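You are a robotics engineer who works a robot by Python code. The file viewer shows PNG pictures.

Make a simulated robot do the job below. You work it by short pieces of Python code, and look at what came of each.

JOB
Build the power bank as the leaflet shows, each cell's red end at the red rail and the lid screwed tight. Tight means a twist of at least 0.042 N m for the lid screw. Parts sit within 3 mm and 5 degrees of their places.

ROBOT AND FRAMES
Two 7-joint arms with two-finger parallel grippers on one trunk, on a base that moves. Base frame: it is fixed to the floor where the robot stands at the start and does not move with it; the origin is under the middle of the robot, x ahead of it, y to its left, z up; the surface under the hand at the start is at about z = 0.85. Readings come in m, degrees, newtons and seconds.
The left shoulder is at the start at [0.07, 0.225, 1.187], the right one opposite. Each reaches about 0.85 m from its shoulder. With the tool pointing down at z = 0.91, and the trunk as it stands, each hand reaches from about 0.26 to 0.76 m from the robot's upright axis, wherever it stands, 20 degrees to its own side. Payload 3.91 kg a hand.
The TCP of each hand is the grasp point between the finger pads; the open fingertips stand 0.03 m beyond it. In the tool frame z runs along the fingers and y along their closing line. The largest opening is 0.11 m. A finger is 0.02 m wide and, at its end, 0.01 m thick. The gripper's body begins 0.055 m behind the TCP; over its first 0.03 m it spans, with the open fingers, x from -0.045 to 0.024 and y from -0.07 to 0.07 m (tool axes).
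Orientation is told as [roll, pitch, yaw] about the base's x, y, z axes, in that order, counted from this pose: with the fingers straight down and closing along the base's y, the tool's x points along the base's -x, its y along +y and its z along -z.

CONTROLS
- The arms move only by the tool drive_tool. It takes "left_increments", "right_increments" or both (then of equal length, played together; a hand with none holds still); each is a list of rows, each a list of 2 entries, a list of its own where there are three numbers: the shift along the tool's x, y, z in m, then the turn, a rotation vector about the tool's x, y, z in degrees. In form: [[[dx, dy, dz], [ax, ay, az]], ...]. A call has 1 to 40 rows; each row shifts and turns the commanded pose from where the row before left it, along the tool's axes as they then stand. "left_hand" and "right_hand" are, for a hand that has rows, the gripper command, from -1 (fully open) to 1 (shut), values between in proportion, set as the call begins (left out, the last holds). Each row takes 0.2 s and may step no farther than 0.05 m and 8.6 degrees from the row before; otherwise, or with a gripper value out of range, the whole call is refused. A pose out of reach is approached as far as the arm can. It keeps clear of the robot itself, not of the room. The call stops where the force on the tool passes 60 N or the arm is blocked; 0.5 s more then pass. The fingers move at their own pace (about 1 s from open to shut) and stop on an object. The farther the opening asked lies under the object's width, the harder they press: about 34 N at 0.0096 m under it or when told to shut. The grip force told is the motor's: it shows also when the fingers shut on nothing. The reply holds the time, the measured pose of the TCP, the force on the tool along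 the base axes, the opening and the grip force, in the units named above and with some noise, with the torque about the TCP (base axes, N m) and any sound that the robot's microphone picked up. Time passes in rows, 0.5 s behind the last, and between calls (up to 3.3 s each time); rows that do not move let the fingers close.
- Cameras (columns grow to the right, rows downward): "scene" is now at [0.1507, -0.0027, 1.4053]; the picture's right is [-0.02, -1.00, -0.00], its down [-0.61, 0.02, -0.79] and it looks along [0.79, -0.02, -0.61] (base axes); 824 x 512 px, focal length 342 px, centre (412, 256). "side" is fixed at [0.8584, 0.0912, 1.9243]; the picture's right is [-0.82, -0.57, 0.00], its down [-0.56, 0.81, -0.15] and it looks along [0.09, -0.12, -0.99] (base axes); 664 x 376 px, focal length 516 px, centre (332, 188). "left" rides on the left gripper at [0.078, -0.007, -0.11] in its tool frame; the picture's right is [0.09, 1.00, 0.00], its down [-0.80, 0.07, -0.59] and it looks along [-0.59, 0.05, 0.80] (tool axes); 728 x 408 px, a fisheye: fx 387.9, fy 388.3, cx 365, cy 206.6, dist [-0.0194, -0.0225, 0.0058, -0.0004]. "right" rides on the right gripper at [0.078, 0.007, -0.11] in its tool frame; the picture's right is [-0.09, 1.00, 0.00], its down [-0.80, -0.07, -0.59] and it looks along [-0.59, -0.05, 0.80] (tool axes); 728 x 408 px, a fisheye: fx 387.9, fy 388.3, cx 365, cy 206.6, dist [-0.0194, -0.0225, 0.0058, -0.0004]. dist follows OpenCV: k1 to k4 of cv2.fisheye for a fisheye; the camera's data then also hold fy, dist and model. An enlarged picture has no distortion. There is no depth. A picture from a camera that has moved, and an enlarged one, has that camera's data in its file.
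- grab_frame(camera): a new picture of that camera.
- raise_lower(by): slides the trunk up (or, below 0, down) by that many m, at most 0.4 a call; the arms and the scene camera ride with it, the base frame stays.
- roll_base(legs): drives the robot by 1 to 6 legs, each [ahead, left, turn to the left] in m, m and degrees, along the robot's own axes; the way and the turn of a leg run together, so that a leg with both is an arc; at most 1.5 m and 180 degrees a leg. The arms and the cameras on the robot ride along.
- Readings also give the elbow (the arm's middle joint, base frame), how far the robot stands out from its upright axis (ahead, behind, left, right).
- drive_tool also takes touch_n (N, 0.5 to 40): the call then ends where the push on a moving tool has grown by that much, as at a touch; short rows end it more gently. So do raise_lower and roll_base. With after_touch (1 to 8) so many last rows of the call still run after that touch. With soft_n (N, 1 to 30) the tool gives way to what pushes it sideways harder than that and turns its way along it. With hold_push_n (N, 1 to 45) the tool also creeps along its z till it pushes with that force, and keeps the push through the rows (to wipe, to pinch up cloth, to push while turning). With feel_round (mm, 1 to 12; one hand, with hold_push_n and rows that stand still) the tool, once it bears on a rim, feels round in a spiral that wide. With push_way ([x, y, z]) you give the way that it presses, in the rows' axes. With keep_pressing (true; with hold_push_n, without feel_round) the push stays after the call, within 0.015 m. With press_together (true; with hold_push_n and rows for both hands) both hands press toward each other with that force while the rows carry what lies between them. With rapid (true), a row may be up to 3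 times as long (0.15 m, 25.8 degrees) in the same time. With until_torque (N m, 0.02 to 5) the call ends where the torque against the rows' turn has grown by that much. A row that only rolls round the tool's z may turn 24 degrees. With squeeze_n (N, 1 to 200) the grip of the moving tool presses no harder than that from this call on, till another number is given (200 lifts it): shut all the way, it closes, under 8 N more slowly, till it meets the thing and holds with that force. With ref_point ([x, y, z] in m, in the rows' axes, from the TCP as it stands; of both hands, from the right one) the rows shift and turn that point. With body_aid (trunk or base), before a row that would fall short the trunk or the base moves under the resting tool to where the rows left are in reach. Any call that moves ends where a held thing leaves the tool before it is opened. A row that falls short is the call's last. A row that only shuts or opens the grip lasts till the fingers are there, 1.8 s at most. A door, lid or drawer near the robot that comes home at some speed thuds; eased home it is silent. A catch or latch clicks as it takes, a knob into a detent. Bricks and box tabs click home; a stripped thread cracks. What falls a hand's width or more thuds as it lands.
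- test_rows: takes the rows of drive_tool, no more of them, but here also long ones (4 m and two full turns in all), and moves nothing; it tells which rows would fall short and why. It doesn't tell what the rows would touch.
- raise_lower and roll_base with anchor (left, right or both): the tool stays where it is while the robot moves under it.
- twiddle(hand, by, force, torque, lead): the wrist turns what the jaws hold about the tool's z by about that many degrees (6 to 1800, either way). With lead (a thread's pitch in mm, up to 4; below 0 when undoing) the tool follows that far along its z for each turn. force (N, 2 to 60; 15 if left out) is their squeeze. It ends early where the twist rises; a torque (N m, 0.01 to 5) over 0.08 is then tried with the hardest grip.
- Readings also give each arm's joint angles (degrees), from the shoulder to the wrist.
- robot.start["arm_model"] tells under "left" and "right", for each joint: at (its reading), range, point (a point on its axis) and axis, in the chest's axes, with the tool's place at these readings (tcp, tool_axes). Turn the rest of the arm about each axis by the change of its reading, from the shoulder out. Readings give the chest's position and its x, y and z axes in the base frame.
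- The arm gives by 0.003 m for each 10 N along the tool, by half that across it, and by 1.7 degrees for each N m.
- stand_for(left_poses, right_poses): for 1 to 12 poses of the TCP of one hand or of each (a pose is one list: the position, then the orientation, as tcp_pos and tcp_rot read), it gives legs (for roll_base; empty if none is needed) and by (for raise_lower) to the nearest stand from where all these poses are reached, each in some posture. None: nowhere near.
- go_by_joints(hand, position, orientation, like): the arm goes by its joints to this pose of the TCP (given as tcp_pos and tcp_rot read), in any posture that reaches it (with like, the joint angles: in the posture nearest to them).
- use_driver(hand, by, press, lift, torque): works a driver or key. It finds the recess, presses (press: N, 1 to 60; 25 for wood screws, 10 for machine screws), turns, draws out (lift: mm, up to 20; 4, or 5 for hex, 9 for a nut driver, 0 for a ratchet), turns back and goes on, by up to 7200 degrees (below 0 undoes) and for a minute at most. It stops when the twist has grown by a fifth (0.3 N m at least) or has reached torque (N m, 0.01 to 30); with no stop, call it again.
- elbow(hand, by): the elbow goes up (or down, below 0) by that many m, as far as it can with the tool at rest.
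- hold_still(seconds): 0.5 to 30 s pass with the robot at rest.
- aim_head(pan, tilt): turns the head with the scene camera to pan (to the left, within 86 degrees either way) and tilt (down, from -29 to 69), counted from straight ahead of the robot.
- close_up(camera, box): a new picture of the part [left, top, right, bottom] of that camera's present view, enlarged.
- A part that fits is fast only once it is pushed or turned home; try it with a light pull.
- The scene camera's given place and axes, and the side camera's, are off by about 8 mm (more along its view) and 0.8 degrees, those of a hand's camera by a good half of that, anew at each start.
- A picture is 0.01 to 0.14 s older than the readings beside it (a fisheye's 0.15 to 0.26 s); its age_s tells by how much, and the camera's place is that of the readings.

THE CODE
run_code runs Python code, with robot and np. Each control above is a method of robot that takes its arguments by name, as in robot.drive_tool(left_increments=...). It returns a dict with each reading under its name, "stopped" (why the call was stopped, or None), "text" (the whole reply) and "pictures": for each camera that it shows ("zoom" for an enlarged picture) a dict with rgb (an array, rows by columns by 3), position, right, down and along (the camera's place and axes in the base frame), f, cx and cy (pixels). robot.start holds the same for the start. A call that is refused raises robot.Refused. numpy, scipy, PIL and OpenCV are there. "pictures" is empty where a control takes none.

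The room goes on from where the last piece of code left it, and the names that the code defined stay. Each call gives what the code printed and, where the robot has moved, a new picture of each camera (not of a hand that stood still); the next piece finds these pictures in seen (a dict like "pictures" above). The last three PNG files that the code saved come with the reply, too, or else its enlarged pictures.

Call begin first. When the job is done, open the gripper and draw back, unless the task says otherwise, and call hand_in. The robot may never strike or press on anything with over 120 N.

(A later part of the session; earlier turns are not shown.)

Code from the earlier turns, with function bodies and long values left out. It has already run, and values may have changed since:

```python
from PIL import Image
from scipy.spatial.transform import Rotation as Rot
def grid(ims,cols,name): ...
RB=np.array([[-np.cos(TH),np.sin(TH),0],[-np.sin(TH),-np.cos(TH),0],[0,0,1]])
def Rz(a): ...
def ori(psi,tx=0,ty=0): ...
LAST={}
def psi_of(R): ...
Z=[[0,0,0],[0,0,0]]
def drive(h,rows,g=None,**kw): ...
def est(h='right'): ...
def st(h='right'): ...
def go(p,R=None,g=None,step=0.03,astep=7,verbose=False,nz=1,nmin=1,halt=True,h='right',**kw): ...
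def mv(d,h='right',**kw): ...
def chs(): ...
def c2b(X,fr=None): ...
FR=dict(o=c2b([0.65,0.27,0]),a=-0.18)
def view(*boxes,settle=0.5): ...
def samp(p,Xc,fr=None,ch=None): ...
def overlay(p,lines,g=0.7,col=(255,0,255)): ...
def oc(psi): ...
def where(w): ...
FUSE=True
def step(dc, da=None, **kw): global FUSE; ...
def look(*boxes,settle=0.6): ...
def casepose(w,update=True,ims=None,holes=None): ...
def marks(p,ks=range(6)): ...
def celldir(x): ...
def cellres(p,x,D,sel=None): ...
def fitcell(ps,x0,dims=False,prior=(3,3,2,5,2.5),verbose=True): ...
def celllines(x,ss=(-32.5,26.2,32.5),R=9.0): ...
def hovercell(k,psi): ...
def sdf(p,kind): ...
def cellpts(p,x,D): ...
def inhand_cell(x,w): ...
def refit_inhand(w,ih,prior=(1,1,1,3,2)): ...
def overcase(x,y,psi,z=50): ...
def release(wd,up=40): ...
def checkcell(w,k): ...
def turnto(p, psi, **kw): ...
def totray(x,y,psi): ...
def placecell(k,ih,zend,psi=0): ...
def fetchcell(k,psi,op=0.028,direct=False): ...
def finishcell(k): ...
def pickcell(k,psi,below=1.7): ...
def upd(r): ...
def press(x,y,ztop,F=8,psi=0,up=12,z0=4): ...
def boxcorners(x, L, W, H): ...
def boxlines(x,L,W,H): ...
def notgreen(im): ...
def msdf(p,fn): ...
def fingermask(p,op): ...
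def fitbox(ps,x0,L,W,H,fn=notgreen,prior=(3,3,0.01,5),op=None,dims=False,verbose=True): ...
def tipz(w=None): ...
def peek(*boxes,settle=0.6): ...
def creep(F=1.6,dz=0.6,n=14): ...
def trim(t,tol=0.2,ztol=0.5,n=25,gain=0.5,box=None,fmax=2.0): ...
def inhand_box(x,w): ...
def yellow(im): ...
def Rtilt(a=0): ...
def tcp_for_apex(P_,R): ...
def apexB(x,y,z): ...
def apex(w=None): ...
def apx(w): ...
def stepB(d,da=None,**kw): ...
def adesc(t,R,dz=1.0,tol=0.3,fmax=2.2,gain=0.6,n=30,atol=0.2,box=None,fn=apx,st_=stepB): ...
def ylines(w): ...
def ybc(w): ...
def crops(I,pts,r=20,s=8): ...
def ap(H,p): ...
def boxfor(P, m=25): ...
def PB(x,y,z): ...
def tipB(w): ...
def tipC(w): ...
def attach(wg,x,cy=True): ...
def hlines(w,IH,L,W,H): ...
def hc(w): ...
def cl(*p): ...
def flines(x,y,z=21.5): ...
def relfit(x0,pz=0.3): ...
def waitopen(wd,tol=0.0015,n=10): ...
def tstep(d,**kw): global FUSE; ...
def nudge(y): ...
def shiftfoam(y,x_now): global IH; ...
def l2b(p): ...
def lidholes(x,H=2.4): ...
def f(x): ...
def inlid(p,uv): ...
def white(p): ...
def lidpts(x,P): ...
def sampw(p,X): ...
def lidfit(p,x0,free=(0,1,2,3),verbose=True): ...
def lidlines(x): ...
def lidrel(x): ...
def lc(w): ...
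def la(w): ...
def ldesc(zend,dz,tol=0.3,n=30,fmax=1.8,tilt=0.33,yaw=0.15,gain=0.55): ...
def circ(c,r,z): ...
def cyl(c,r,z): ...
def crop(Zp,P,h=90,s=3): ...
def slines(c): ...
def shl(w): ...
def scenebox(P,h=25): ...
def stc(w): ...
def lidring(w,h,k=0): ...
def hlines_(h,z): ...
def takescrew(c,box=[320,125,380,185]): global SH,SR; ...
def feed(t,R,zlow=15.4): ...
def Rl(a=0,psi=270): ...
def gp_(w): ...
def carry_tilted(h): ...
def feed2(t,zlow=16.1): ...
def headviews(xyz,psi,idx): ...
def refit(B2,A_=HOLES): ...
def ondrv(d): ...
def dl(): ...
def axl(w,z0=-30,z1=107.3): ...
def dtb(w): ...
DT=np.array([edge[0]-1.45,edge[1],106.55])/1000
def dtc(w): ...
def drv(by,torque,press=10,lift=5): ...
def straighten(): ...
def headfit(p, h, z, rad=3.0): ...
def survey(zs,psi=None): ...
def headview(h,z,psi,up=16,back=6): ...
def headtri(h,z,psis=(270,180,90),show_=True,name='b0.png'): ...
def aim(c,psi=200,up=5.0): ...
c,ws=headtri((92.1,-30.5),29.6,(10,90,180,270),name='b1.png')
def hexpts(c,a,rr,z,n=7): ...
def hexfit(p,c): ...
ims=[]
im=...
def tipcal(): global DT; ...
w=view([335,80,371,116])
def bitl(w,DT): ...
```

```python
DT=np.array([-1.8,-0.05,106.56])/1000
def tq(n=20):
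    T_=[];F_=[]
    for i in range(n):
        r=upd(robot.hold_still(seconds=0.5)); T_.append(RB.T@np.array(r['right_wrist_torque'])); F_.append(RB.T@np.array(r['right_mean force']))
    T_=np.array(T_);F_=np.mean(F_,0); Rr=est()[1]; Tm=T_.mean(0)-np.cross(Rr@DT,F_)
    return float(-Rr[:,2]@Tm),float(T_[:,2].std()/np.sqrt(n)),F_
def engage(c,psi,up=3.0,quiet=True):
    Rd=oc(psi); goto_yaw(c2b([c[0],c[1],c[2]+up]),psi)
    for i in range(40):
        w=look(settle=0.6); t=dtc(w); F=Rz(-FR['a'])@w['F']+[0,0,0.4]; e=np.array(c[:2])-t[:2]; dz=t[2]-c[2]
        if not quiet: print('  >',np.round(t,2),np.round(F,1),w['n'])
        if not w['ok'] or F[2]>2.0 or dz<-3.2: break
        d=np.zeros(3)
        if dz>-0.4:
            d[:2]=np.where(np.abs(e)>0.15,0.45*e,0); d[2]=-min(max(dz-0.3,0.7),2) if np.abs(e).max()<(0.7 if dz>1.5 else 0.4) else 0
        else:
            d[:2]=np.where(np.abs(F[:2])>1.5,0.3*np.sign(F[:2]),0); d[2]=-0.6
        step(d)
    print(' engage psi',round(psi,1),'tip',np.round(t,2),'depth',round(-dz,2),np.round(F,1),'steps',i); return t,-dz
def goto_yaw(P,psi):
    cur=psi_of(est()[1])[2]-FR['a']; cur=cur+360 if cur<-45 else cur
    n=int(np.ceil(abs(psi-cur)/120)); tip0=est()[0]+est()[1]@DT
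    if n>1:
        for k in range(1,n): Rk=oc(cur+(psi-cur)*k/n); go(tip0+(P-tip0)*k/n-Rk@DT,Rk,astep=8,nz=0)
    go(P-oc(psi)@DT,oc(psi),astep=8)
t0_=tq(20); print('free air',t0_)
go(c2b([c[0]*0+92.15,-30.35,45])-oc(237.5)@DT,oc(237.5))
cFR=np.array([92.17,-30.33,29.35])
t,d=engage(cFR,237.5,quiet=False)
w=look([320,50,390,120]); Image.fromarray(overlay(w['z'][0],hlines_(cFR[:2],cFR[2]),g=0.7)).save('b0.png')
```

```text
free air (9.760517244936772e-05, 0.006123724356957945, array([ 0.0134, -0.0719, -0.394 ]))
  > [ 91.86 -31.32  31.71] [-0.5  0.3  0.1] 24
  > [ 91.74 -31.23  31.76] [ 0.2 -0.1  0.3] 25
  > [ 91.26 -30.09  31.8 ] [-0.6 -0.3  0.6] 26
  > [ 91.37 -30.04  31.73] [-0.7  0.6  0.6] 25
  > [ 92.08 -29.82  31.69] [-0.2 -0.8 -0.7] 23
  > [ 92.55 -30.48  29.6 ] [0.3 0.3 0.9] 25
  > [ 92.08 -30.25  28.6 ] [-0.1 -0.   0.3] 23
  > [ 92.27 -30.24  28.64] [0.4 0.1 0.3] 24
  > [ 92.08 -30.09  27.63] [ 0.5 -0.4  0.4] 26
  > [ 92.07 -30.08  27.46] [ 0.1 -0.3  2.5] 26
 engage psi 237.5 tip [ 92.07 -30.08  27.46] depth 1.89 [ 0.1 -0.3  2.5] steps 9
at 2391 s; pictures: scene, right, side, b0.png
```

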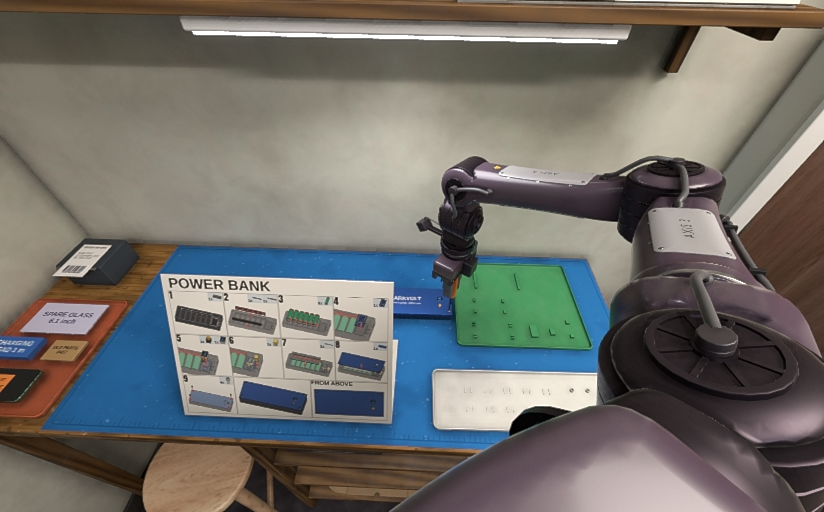

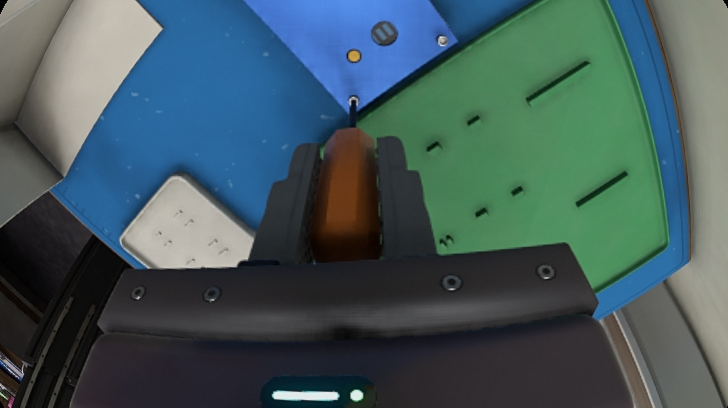

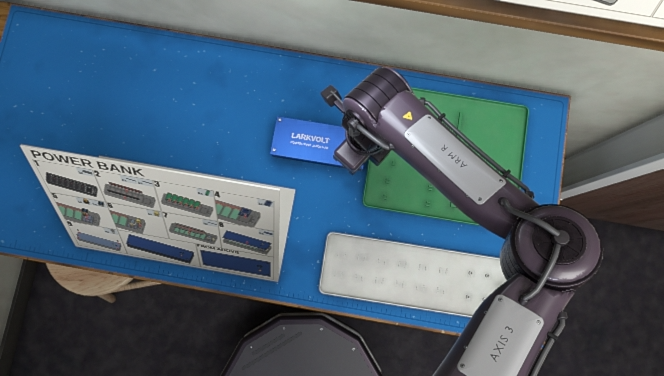

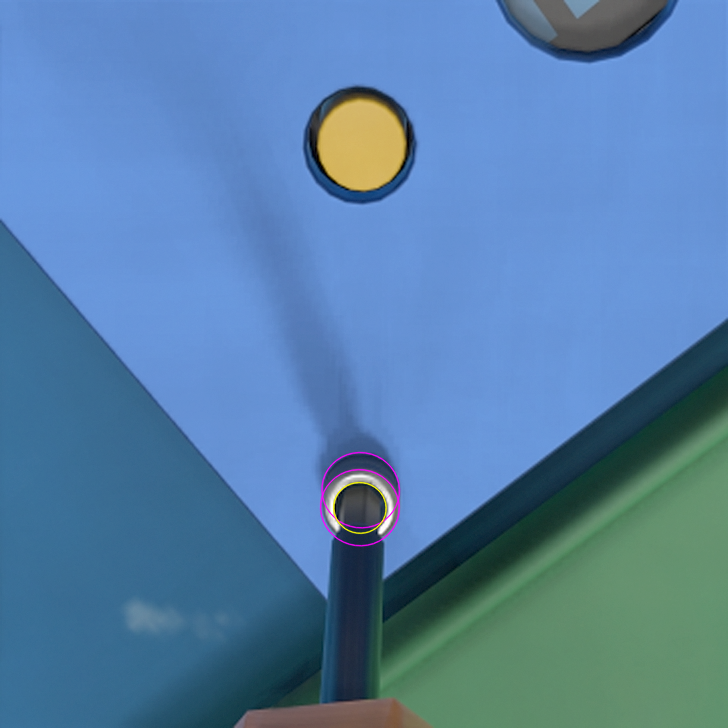

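```python
def turnrows(deg,rate):
    n=int(np.ceil(abs(deg)/rate)); d=deg/n; Rz_=Rot.from_rotvec([0,0,np.radians(d)]).as_matrix()
    return [[(DT-Rz_@DT).tolist(),[0,0,d]]]*n
def turn(deg,rate=4,**kw):
    global FUSE
    FUSE=False
    try: r=drive('right',turnrows(deg,rate)+[Z],**kw)
    finally: FUSE=True
    return r
step([0,0,-0.8]); tot=0; CURVE=[]
for i in range(16):
    turn(4); tot+=4; t_,s_,F=tq(12); CURVE.append((tot,t_)); print(tot,round(t_,4),round(s_,4),np.round(F,1))
    if t_>0.04: break
```

```text
4 -0.0086 0.0051 [-0.6  0.2  2.2]
8 0.003 0.004 [0.5 0.2 2.5]
12 -0.0083 0.0049 [0.8 0.2 2.6]
16 0.0005 0.0044 [0.3 0.4 2.5]
20 -0.0021 0.0045 [-0.5 -0.2  2.3]
24 0.0022 0.0052 [0.6 0.6 2.6]
28 0.004 0.0052 [ 0.8 -0.3  2.4]
32 -0.0043 0.0067 [0.9 0.1 4.3]
36 -0.0021 0.0043 [ 0.7 -0.1  4.6]
40 0.0116 0.0048 [-0.5  0.3  2.3]
44 0.0041 0.0078 [-0.8  0.   2.2]
48 -0.004 0.0036 [-0.5  0.1  2.3]
52 -0.0029 0.0059 [0.5 0.1 2.6]
56 0.0069 0.0055 [ 1.1 -0.   4.9]
60 -0.0023 0.0052 [-0.5  0.1  2.2]
64 -0.0005 0.0075 [-0.6  0.1  2.2]
at 2498 s; pictures: scene, right, side
```

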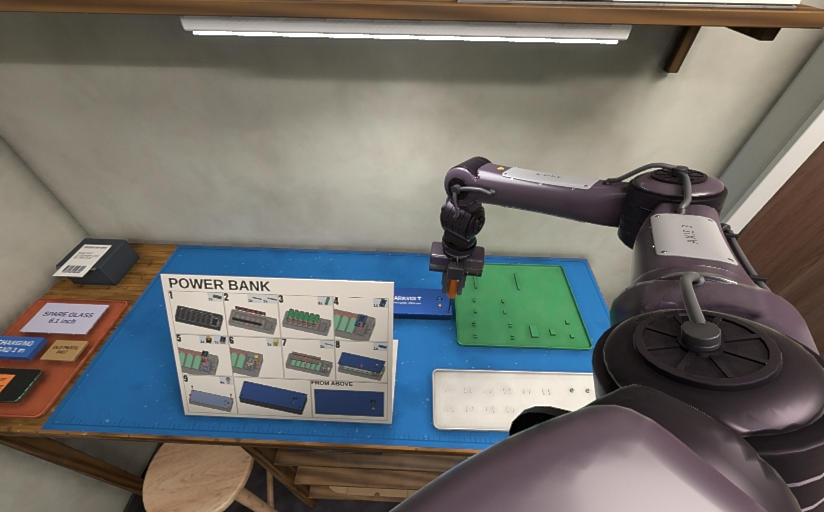

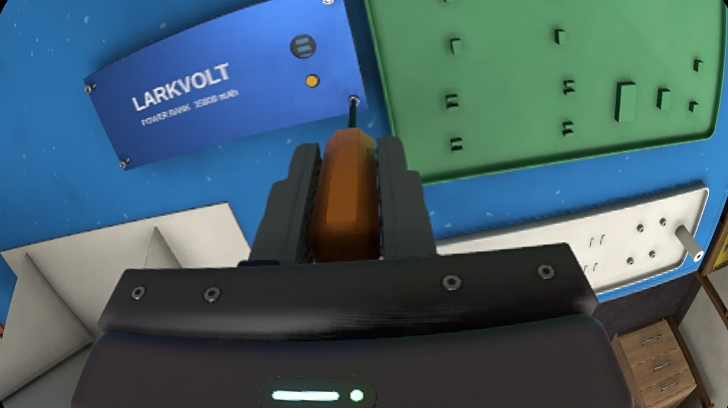

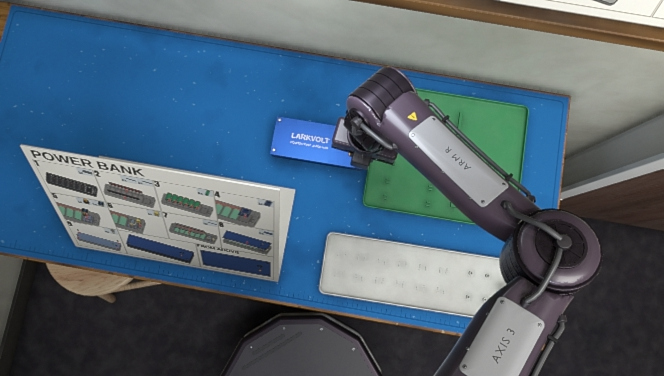

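```python
for k in range(5):
    r=turn(30,rate=2.5,until_torque=0.03); p_=psi_of(est()[1])[2]
    t_,s_,F=tq(12); w=look(); print(round(p_,1),r['stopped'],round(t_,4),np.round(F,1),np.round(dtc(w),2))
    if r['stopped'] or t_>0.02: break
```

```text
143.6 None -0.0006 [-0.7 -0.1  2.3] [ 91.96 -30.72  27.29]
113.8 None -0.0049 [ 0.6 -0.   2.5] [ 91.84 -30.7   27.2 ]
83.7 None 0.0025 [0.6 0.  2.5] [ 91.68 -30.74  27.12]
53.8 None -0.0007 [0.6 0.1 2.4] [ 91.54 -30.79  27.08]
30.5 stopped in row 10 (right hand): the torque grew by the amount asked; the commanded pose is now the measured one 0.0202 [-1.  -0.1 -0.5] [ 91.74 -30.76  27.22]
at 2547 s; pictures: scene, right, side, 5603_zoom.png, 5618_zoom.png, 5619_zoom.png
```

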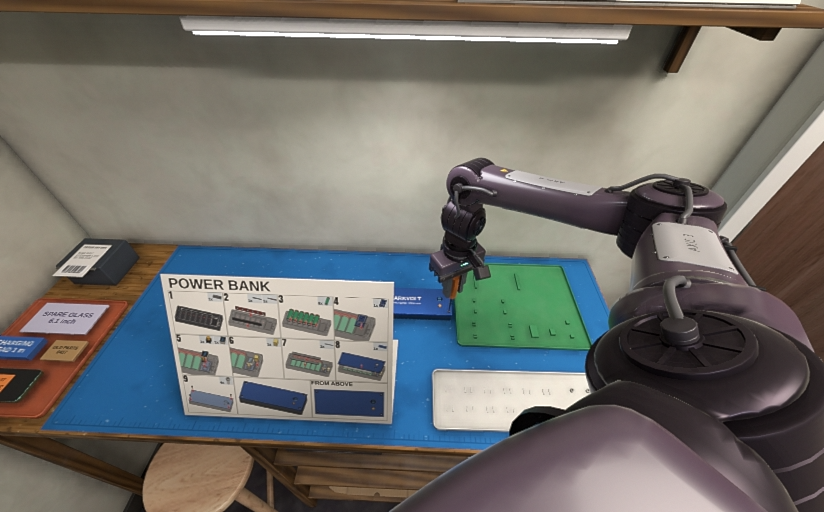

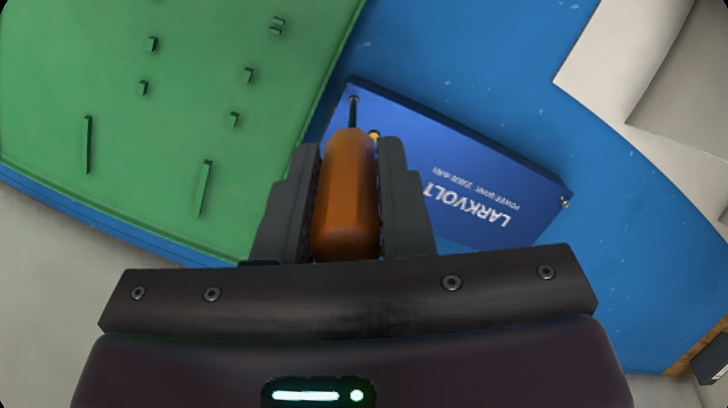

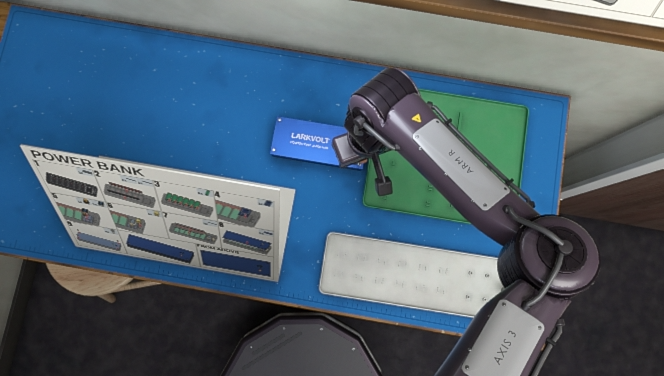

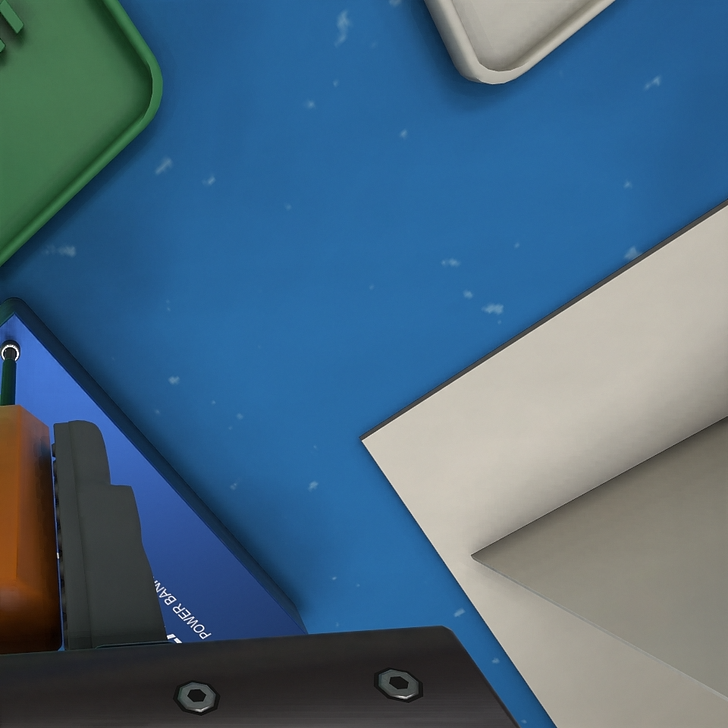

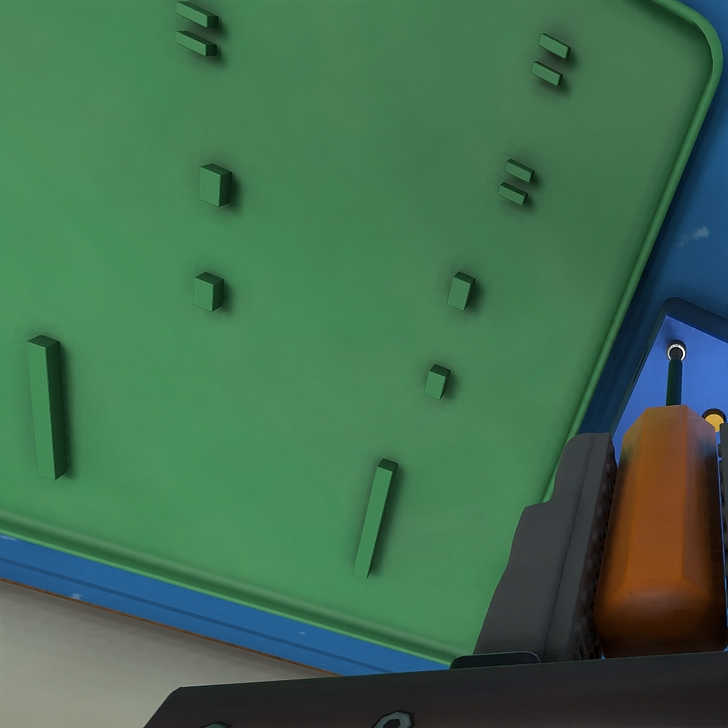

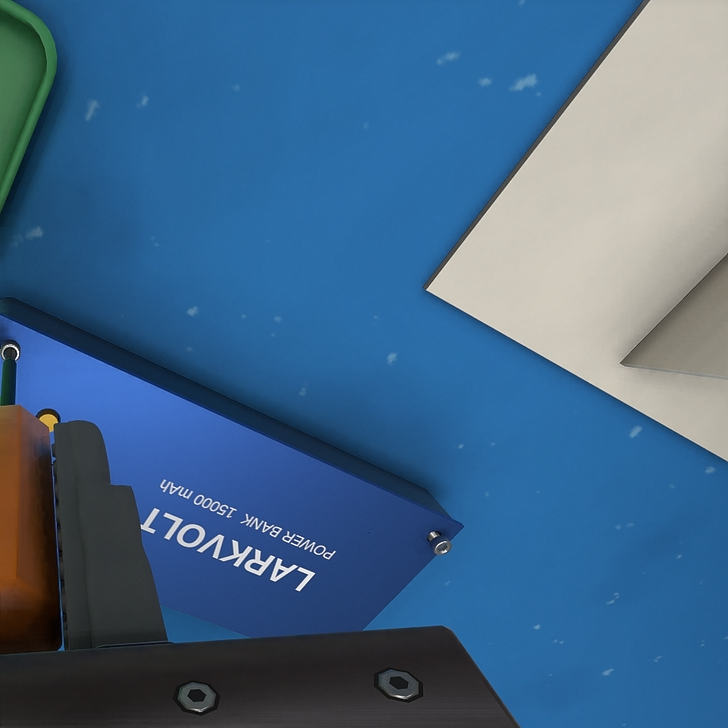

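```python
import inspect
w=look([320,50,390,120]); print(np.round(dtc(w),2),w['F'],w['T'],w['ok'],psi_of(w['R']))
print(tq(20))
print(LAST['text'])
```

```text
[ 91.75 -30.73  27.17] [-1.5163 -0.1756 -0.5   ] [-0.0206  0.0979  0.04  ] True [-0.1301  0.2158 30.4673]
(0.02124645724991062, 0.004615192303685731, array([-0.5401, -0.0356, -0.408 ]))
clock: 2557.6
left_tcp_pos: [1.1861, 0.6185, 1.2077]
left_tcp_rot: [0.0, 0.4, -22.4]
left_ft_force: [-0.8, -1.3, 0.6]
left_mean force: [-0.44, 0.12, -0.07]
left_wrist_torque: [0.0, -0.02, -0.04]
left_opening: 0.1099
left_grip_force: 0.1
left_joint angles: [154.5, 67.3, -145.9, 122.5, -84.4, 20.8, 136.6]
left_elbow: [1.0313, 0.8651, 1.4912]
right_tcp_pos: [0.9322, -0.1191, 0.9873]
right_tcp_rot: [0.1, 0.3, -34.6]
right_ft_force: [-1.0, -0.3, -1.0]
right_mean force: [-0.24, 0.02, -0.11]
right_wrist_torque: [0.02, 0.08, 0.04]
right_opening: 0.023
right_grip_force: 32.3
right_joint angles: [53.6, 69.2, -66.3, 83.6, -78.0, -10.8, 111.1]
right_elbow: [0.6608, -0.061, 1.3154]
trunk travel left (down, up): [-0.877, 0.063]
robot x, y, heading: [0.703, 0.4681, -24.3]
stands out: [0.498, 0.265, 0.575, 0.565]
chest position: [0.7048, 0.4661, 1.3809]
chest axes: [[0.9135, -0.4068, -0.0033], [0.4068, 0.9135, 0.0004], [0.0028, -0.0017, 1.0]]
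head pan, tilt: [-38.0, 45.0]
at 2558 s; pictures: scene, side, 5622_zoom.png, 5623_zoom.png, 5624_zoom.png
```

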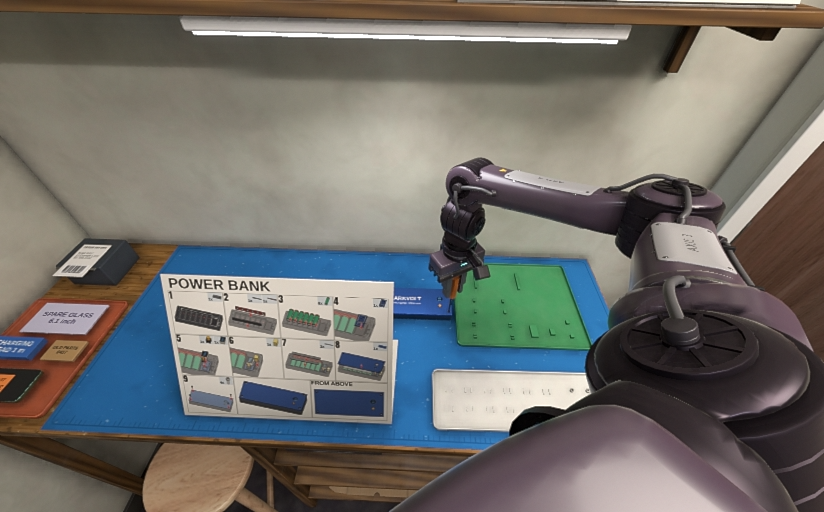

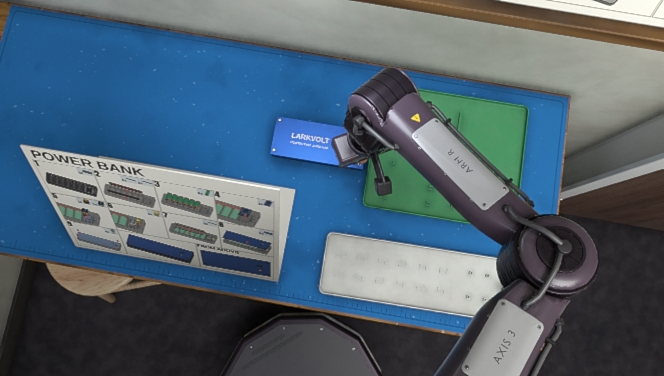

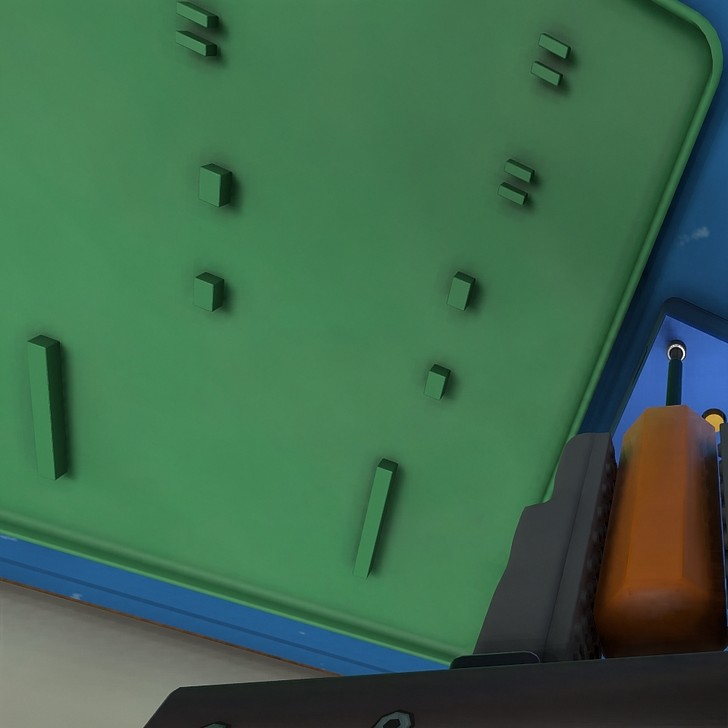

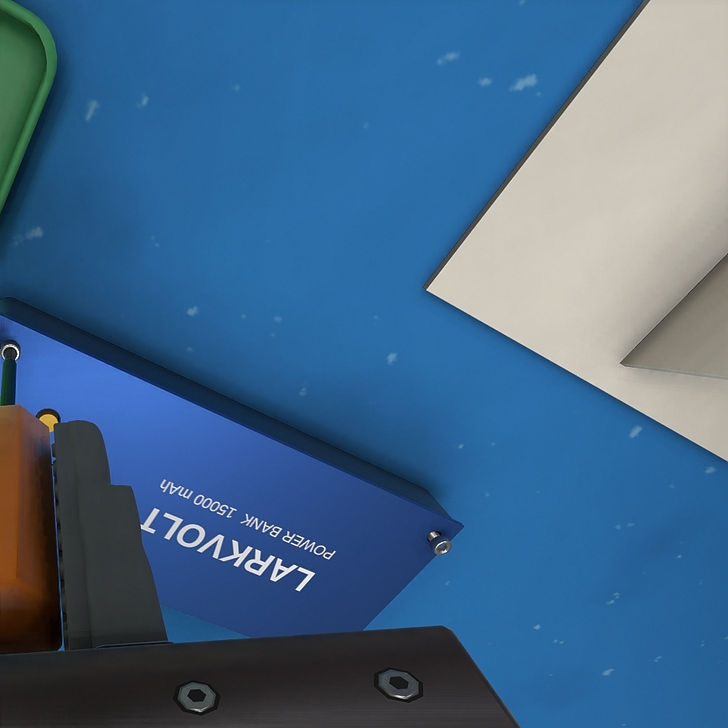

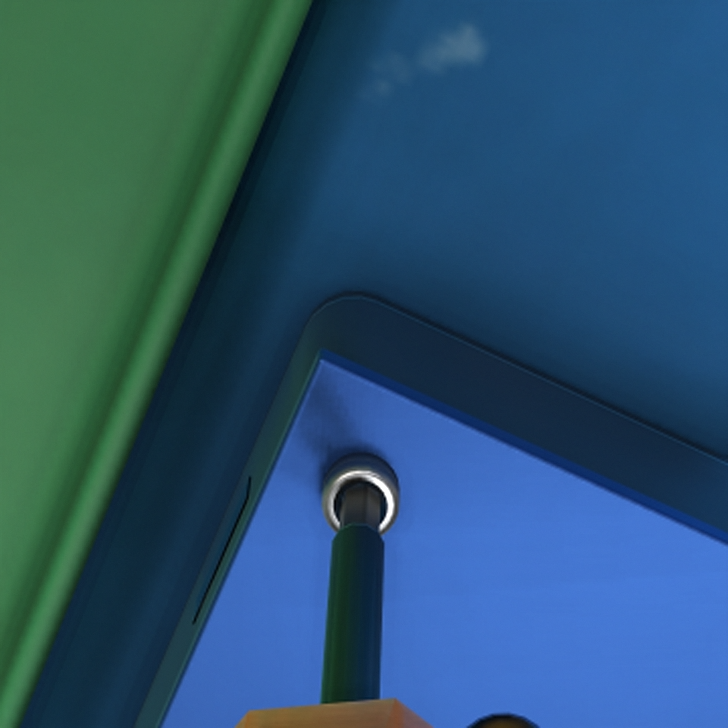

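```python
step([0,0,-1.2]); print(tq(12))
for i in range(4):
    turn(2,rate=1); t_=tq(20); print(i,round(psi_of(est()[1])[2],1),np.round(t_[0],4),np.round(t_[1],4),np.round(t_[2],2))
    if t_[0]>0.048: break
w=look([320,50,390,120]); print(np.round(dtc(w),2),w['ok'],psi_of(w['R']))
```

```text
(0.008660277169117898, 0.004054033199812896, array([ 1.0119, -0.7523,  4.0117]))
0 28.5 0.0156 0.0039 [-0.88  0.29  2.26]
1 26.5 0.0126 0.0047 [ 0.24 -0.07  2.65]
2 24.5 0.0267 0.0041 [-0.84 -0.62  2.02]
3 22.5 0.0274 0.0047 [-0.8   0.02  2.23]
[ 92.16 -30.55  27.51] True [-0.1199  0.4107 22.2122]
at 2608 s; pictures: scene, right, side, 5744_zoom.png, 5745_zoom.png, 5746_zoom.png
```

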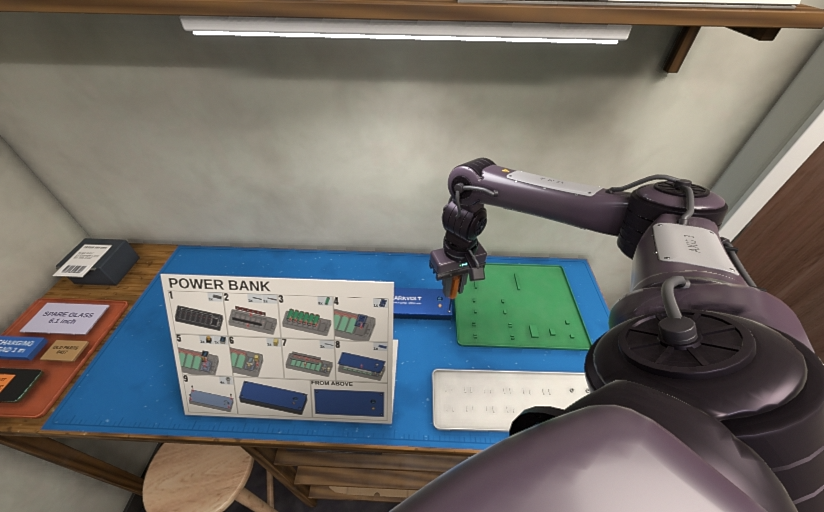

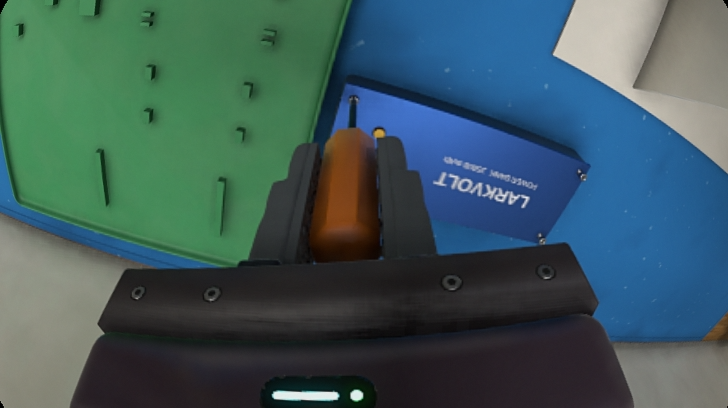

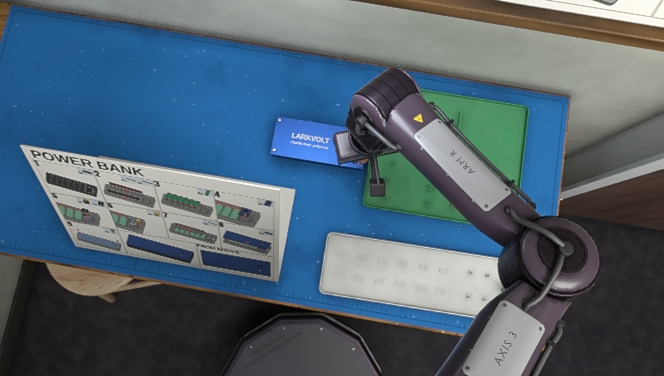

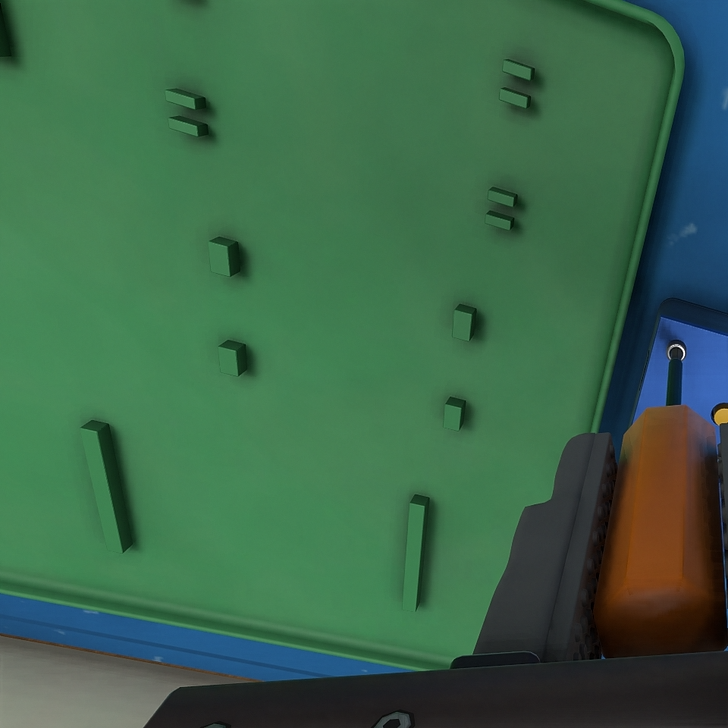

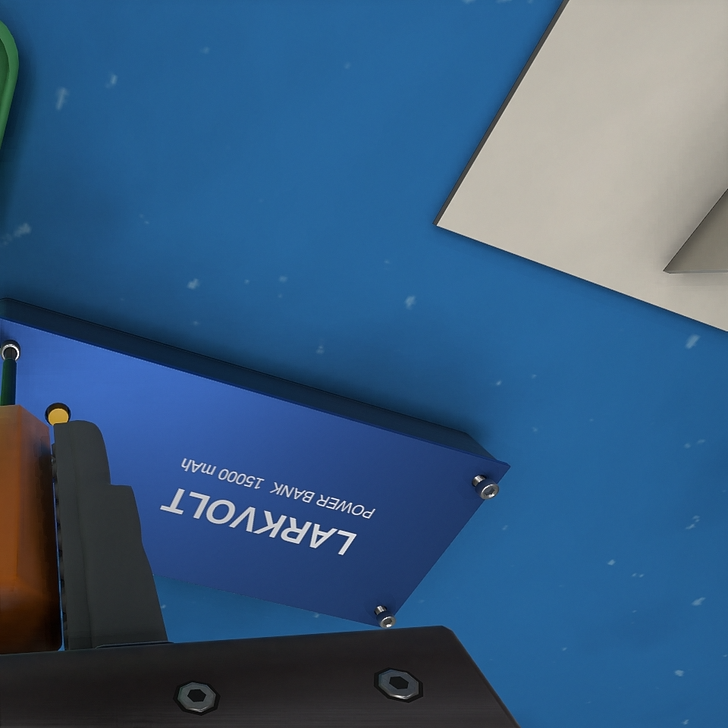

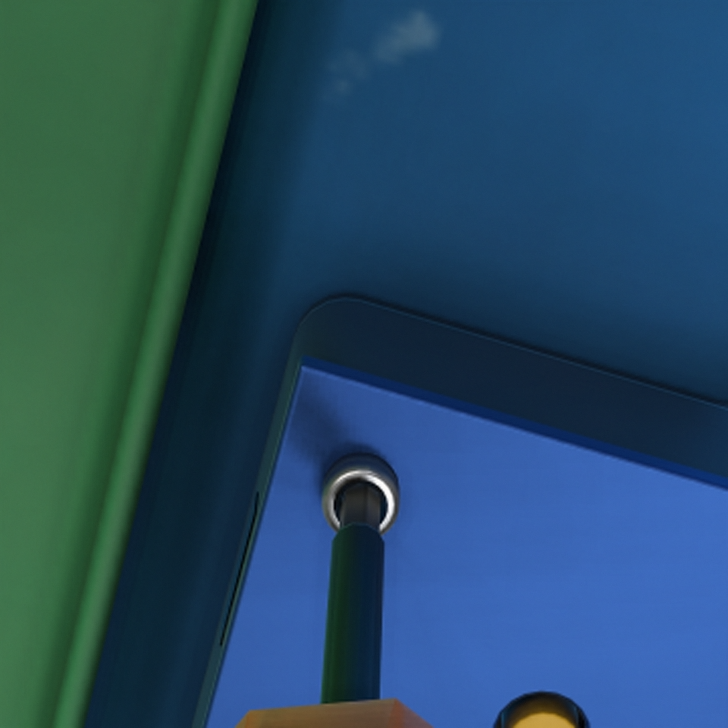

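```python
step([0,0,-0.5]); 
for i in range(8):
    turn(3,rate=1); t_=tq(20); print(i,round(psi_of(est()[1])[2],1),np.round(t_[0],4),np.round(t_[1],4),np.round(t_[2],2))
    if t_[0]>0.055: break
w=look([320,50,390,120]); print(np.round(dtc(w),2),w['ok'],psi_of(w['R']))
```

```text
0 19.2 0.0205 0.0041 [ 0.38 -0.27  4.64]
1 16.2 0.0226 0.0046 [ 0.13 -0.23  4.78]
2 13.2 0.0338 0.0049 [-0.8   0.17  4.81]
3 10.2 0.0282 0.0054 [0.05 0.04 5.08]
4 7.2 0.0338 0.0038 [ 0.14 -0.04  4.9 ]
5 4.2 0.0299 0.003 [ 0.13 -0.08  4.78]
6 1.2 0.0253 0.0042 [-0.8  -0.53  2.11]
7 -1.8 0.0158 0.0047 [ 0.14 -0.12  4.27]
[ 92.31 -30.37  26.9 ] True [-0.1593  0.0844 -1.7419]
at 2698 s; pictures: scene, right, side, 5918_zoom.png, 5919_zoom.png, 5920_zoom.png
```

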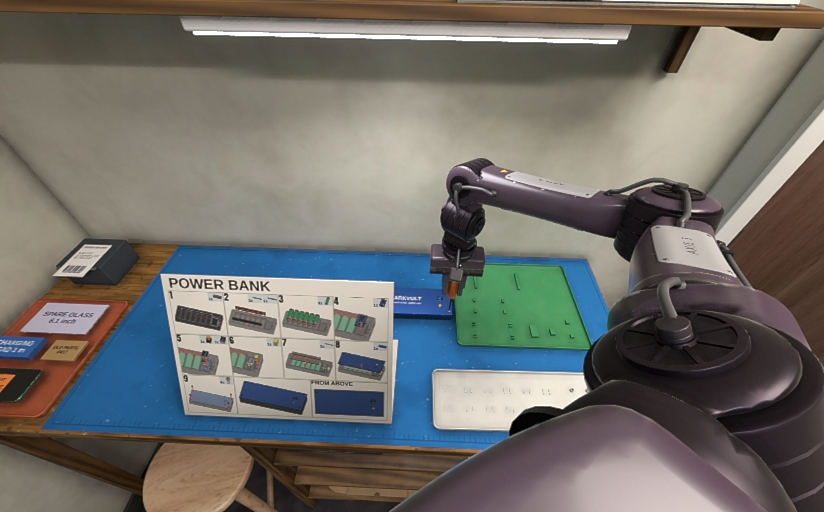

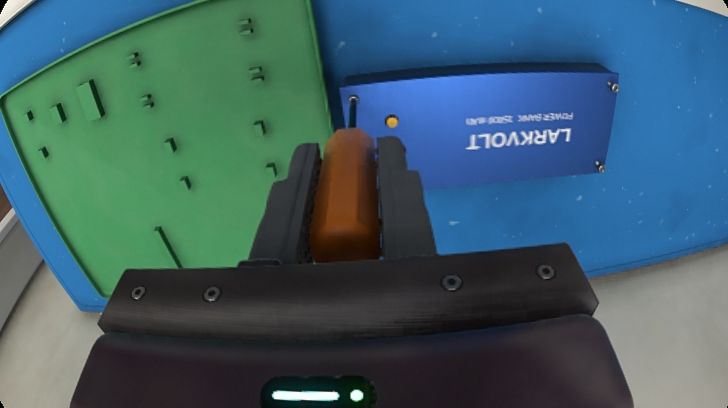

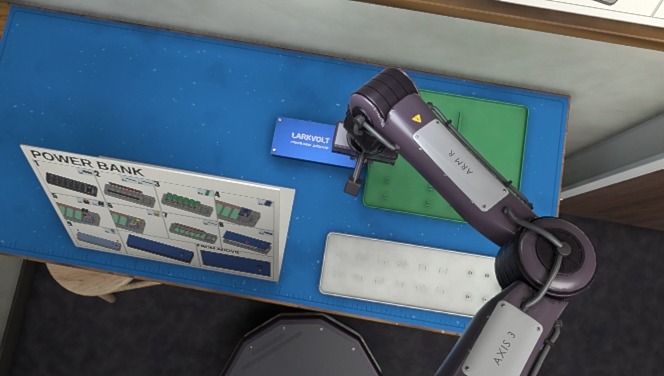

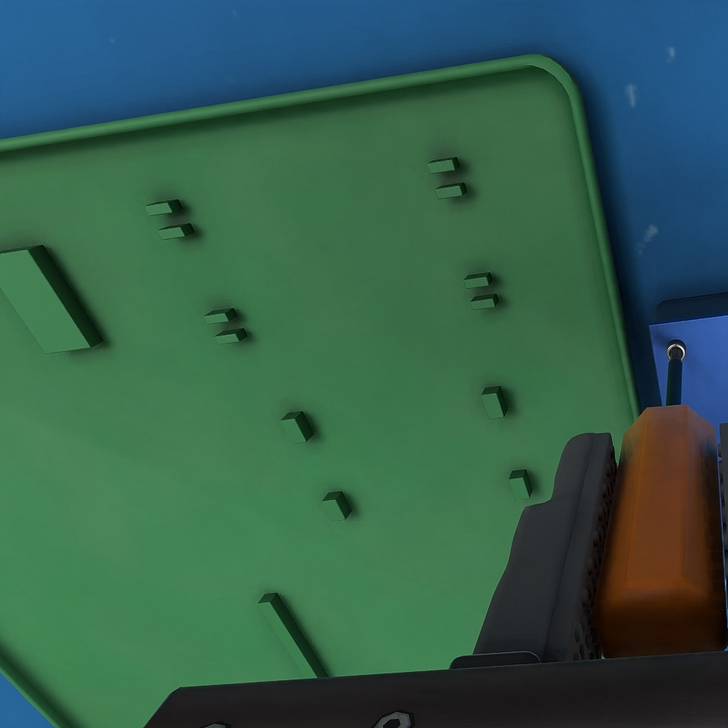

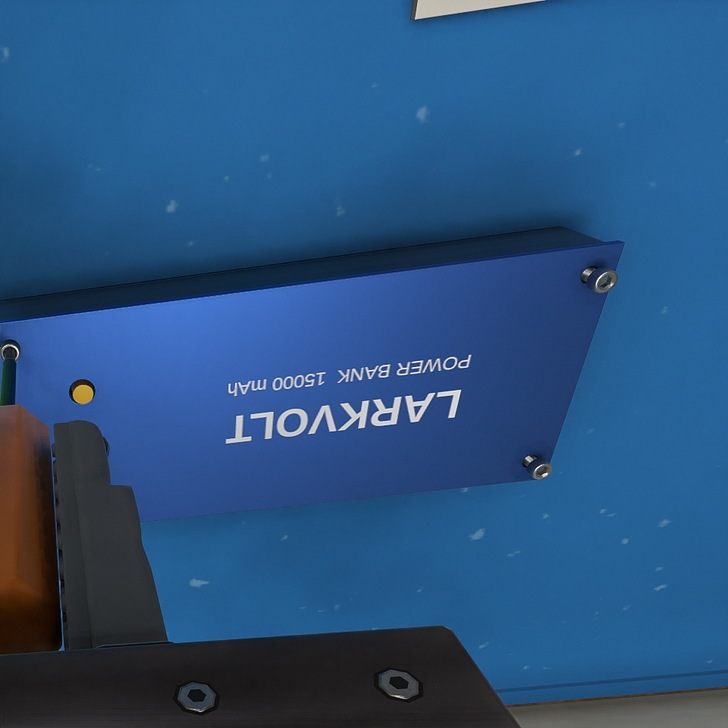

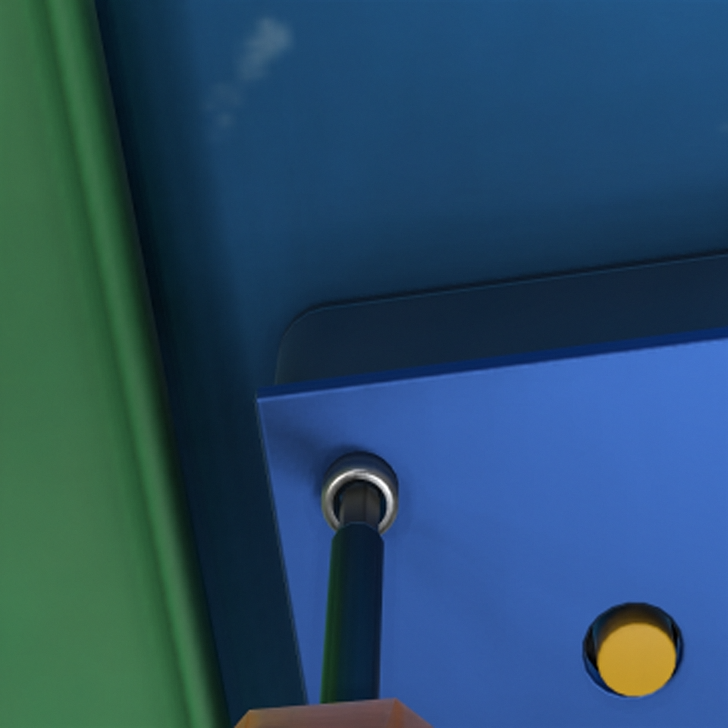

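```python
turn(-3,rate=1); print(tq(10)); p0_=psi_of(est()[1])[2]
r=turn(12,rate=0.5,until_torque=0.042); print(r['stopped']); print(p0_,psi_of(est()[1])[2], LAST['right_joint angles'])
print(tq(20))
print(robot.start['arm_model']['right'].keys() if isinstance(robot.start['arm_model']['right'],dict) else robot.start['arm_model']['right'])
```

```text
(0.040113628708967716, 0.006549809157525126, array([-0.4688,  0.095 ,  3.994 ]))
stopped in row 24 (right hand): the torque grew by the amount asked; the commanded pose is now the measured one
1.2581347414571578 -10.502094419558237 [49.6, 69.1, -61.0, 83.9, -78.6, -12.0, 151.3]
(0.006560002764591519, 0.004159326868617084, array([-0.6464,  0.0371, -0.4085]))
dict_keys(['at', 'range', 'point', 'axis', 'slides', 'tcp', 'tool_axes'])
at 2723 s; pictures: scene, right, side
```

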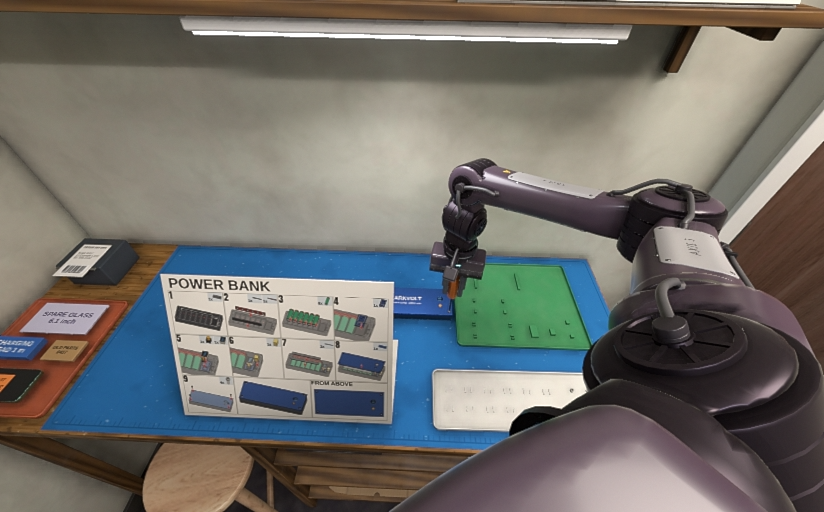

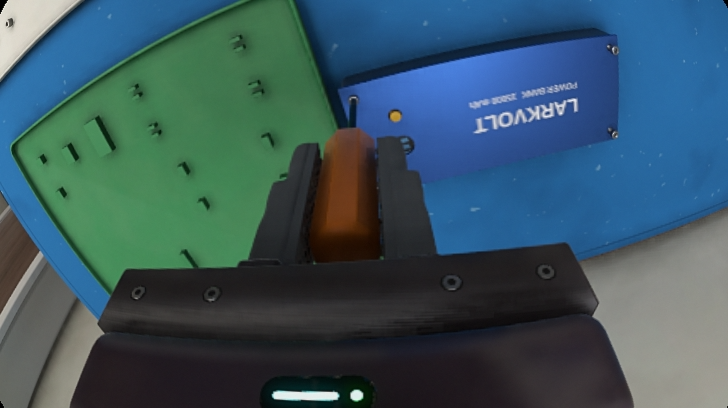

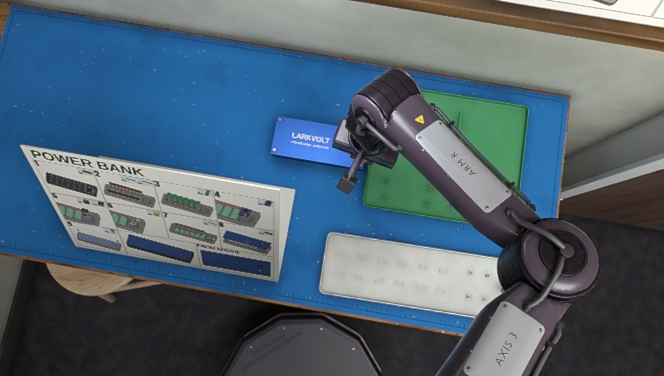

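```python
print(robot.start['arm_model']['right']['range'])
print(tq(20))
for i in range(5):
    turn(-1.5,rate=1); t_=tq(16); print(i,round(psi_of(est()[1])[2],1),np.round(t_[0],4),np.round(t_[1],4),np.round(t_[2],2),LAST['right_joint angles'][-1])
w=look([340,80,370,110]); print(np.round(dtc(w),2),w['ok'],psi_of(w['R']))
```

```text
[[-66.0, 170.0], [-23.0, 147.0], [-147.0, 147.0], [2.0, 144.0], [-84.0, 84.0], [-115.0, 115.0], [-172.0, 172.0]]
(0.008788997861135394, 0.0033166247903554003, array([-0.5167, -0.0906, -0.2185]))
0 -9.0 0.0083 0.0053 [0.47 0.37 2.45] 149.6
1 -7.5 0.0151 0.0045 [ 0.39  0.29 -0.24] 148.2
2 -6.0 0.0182 0.0057 [ 0.35 -1.39 -0.5 ] 146.4
3 -4.5 0.0315 0.006 [-0.86  0.09 -0.49] 144.8
4 -3.0 0.0229 0.0045 [0.44 0.14 2.42] 143.3
[ 92.42 -30.33  27.24] True [-0.183   0.5368 -2.6723]
at 2778 s; pictures: scene, right, side, 6061_zoom.png, 6062_zoom.png, 6063_zoom.png
```

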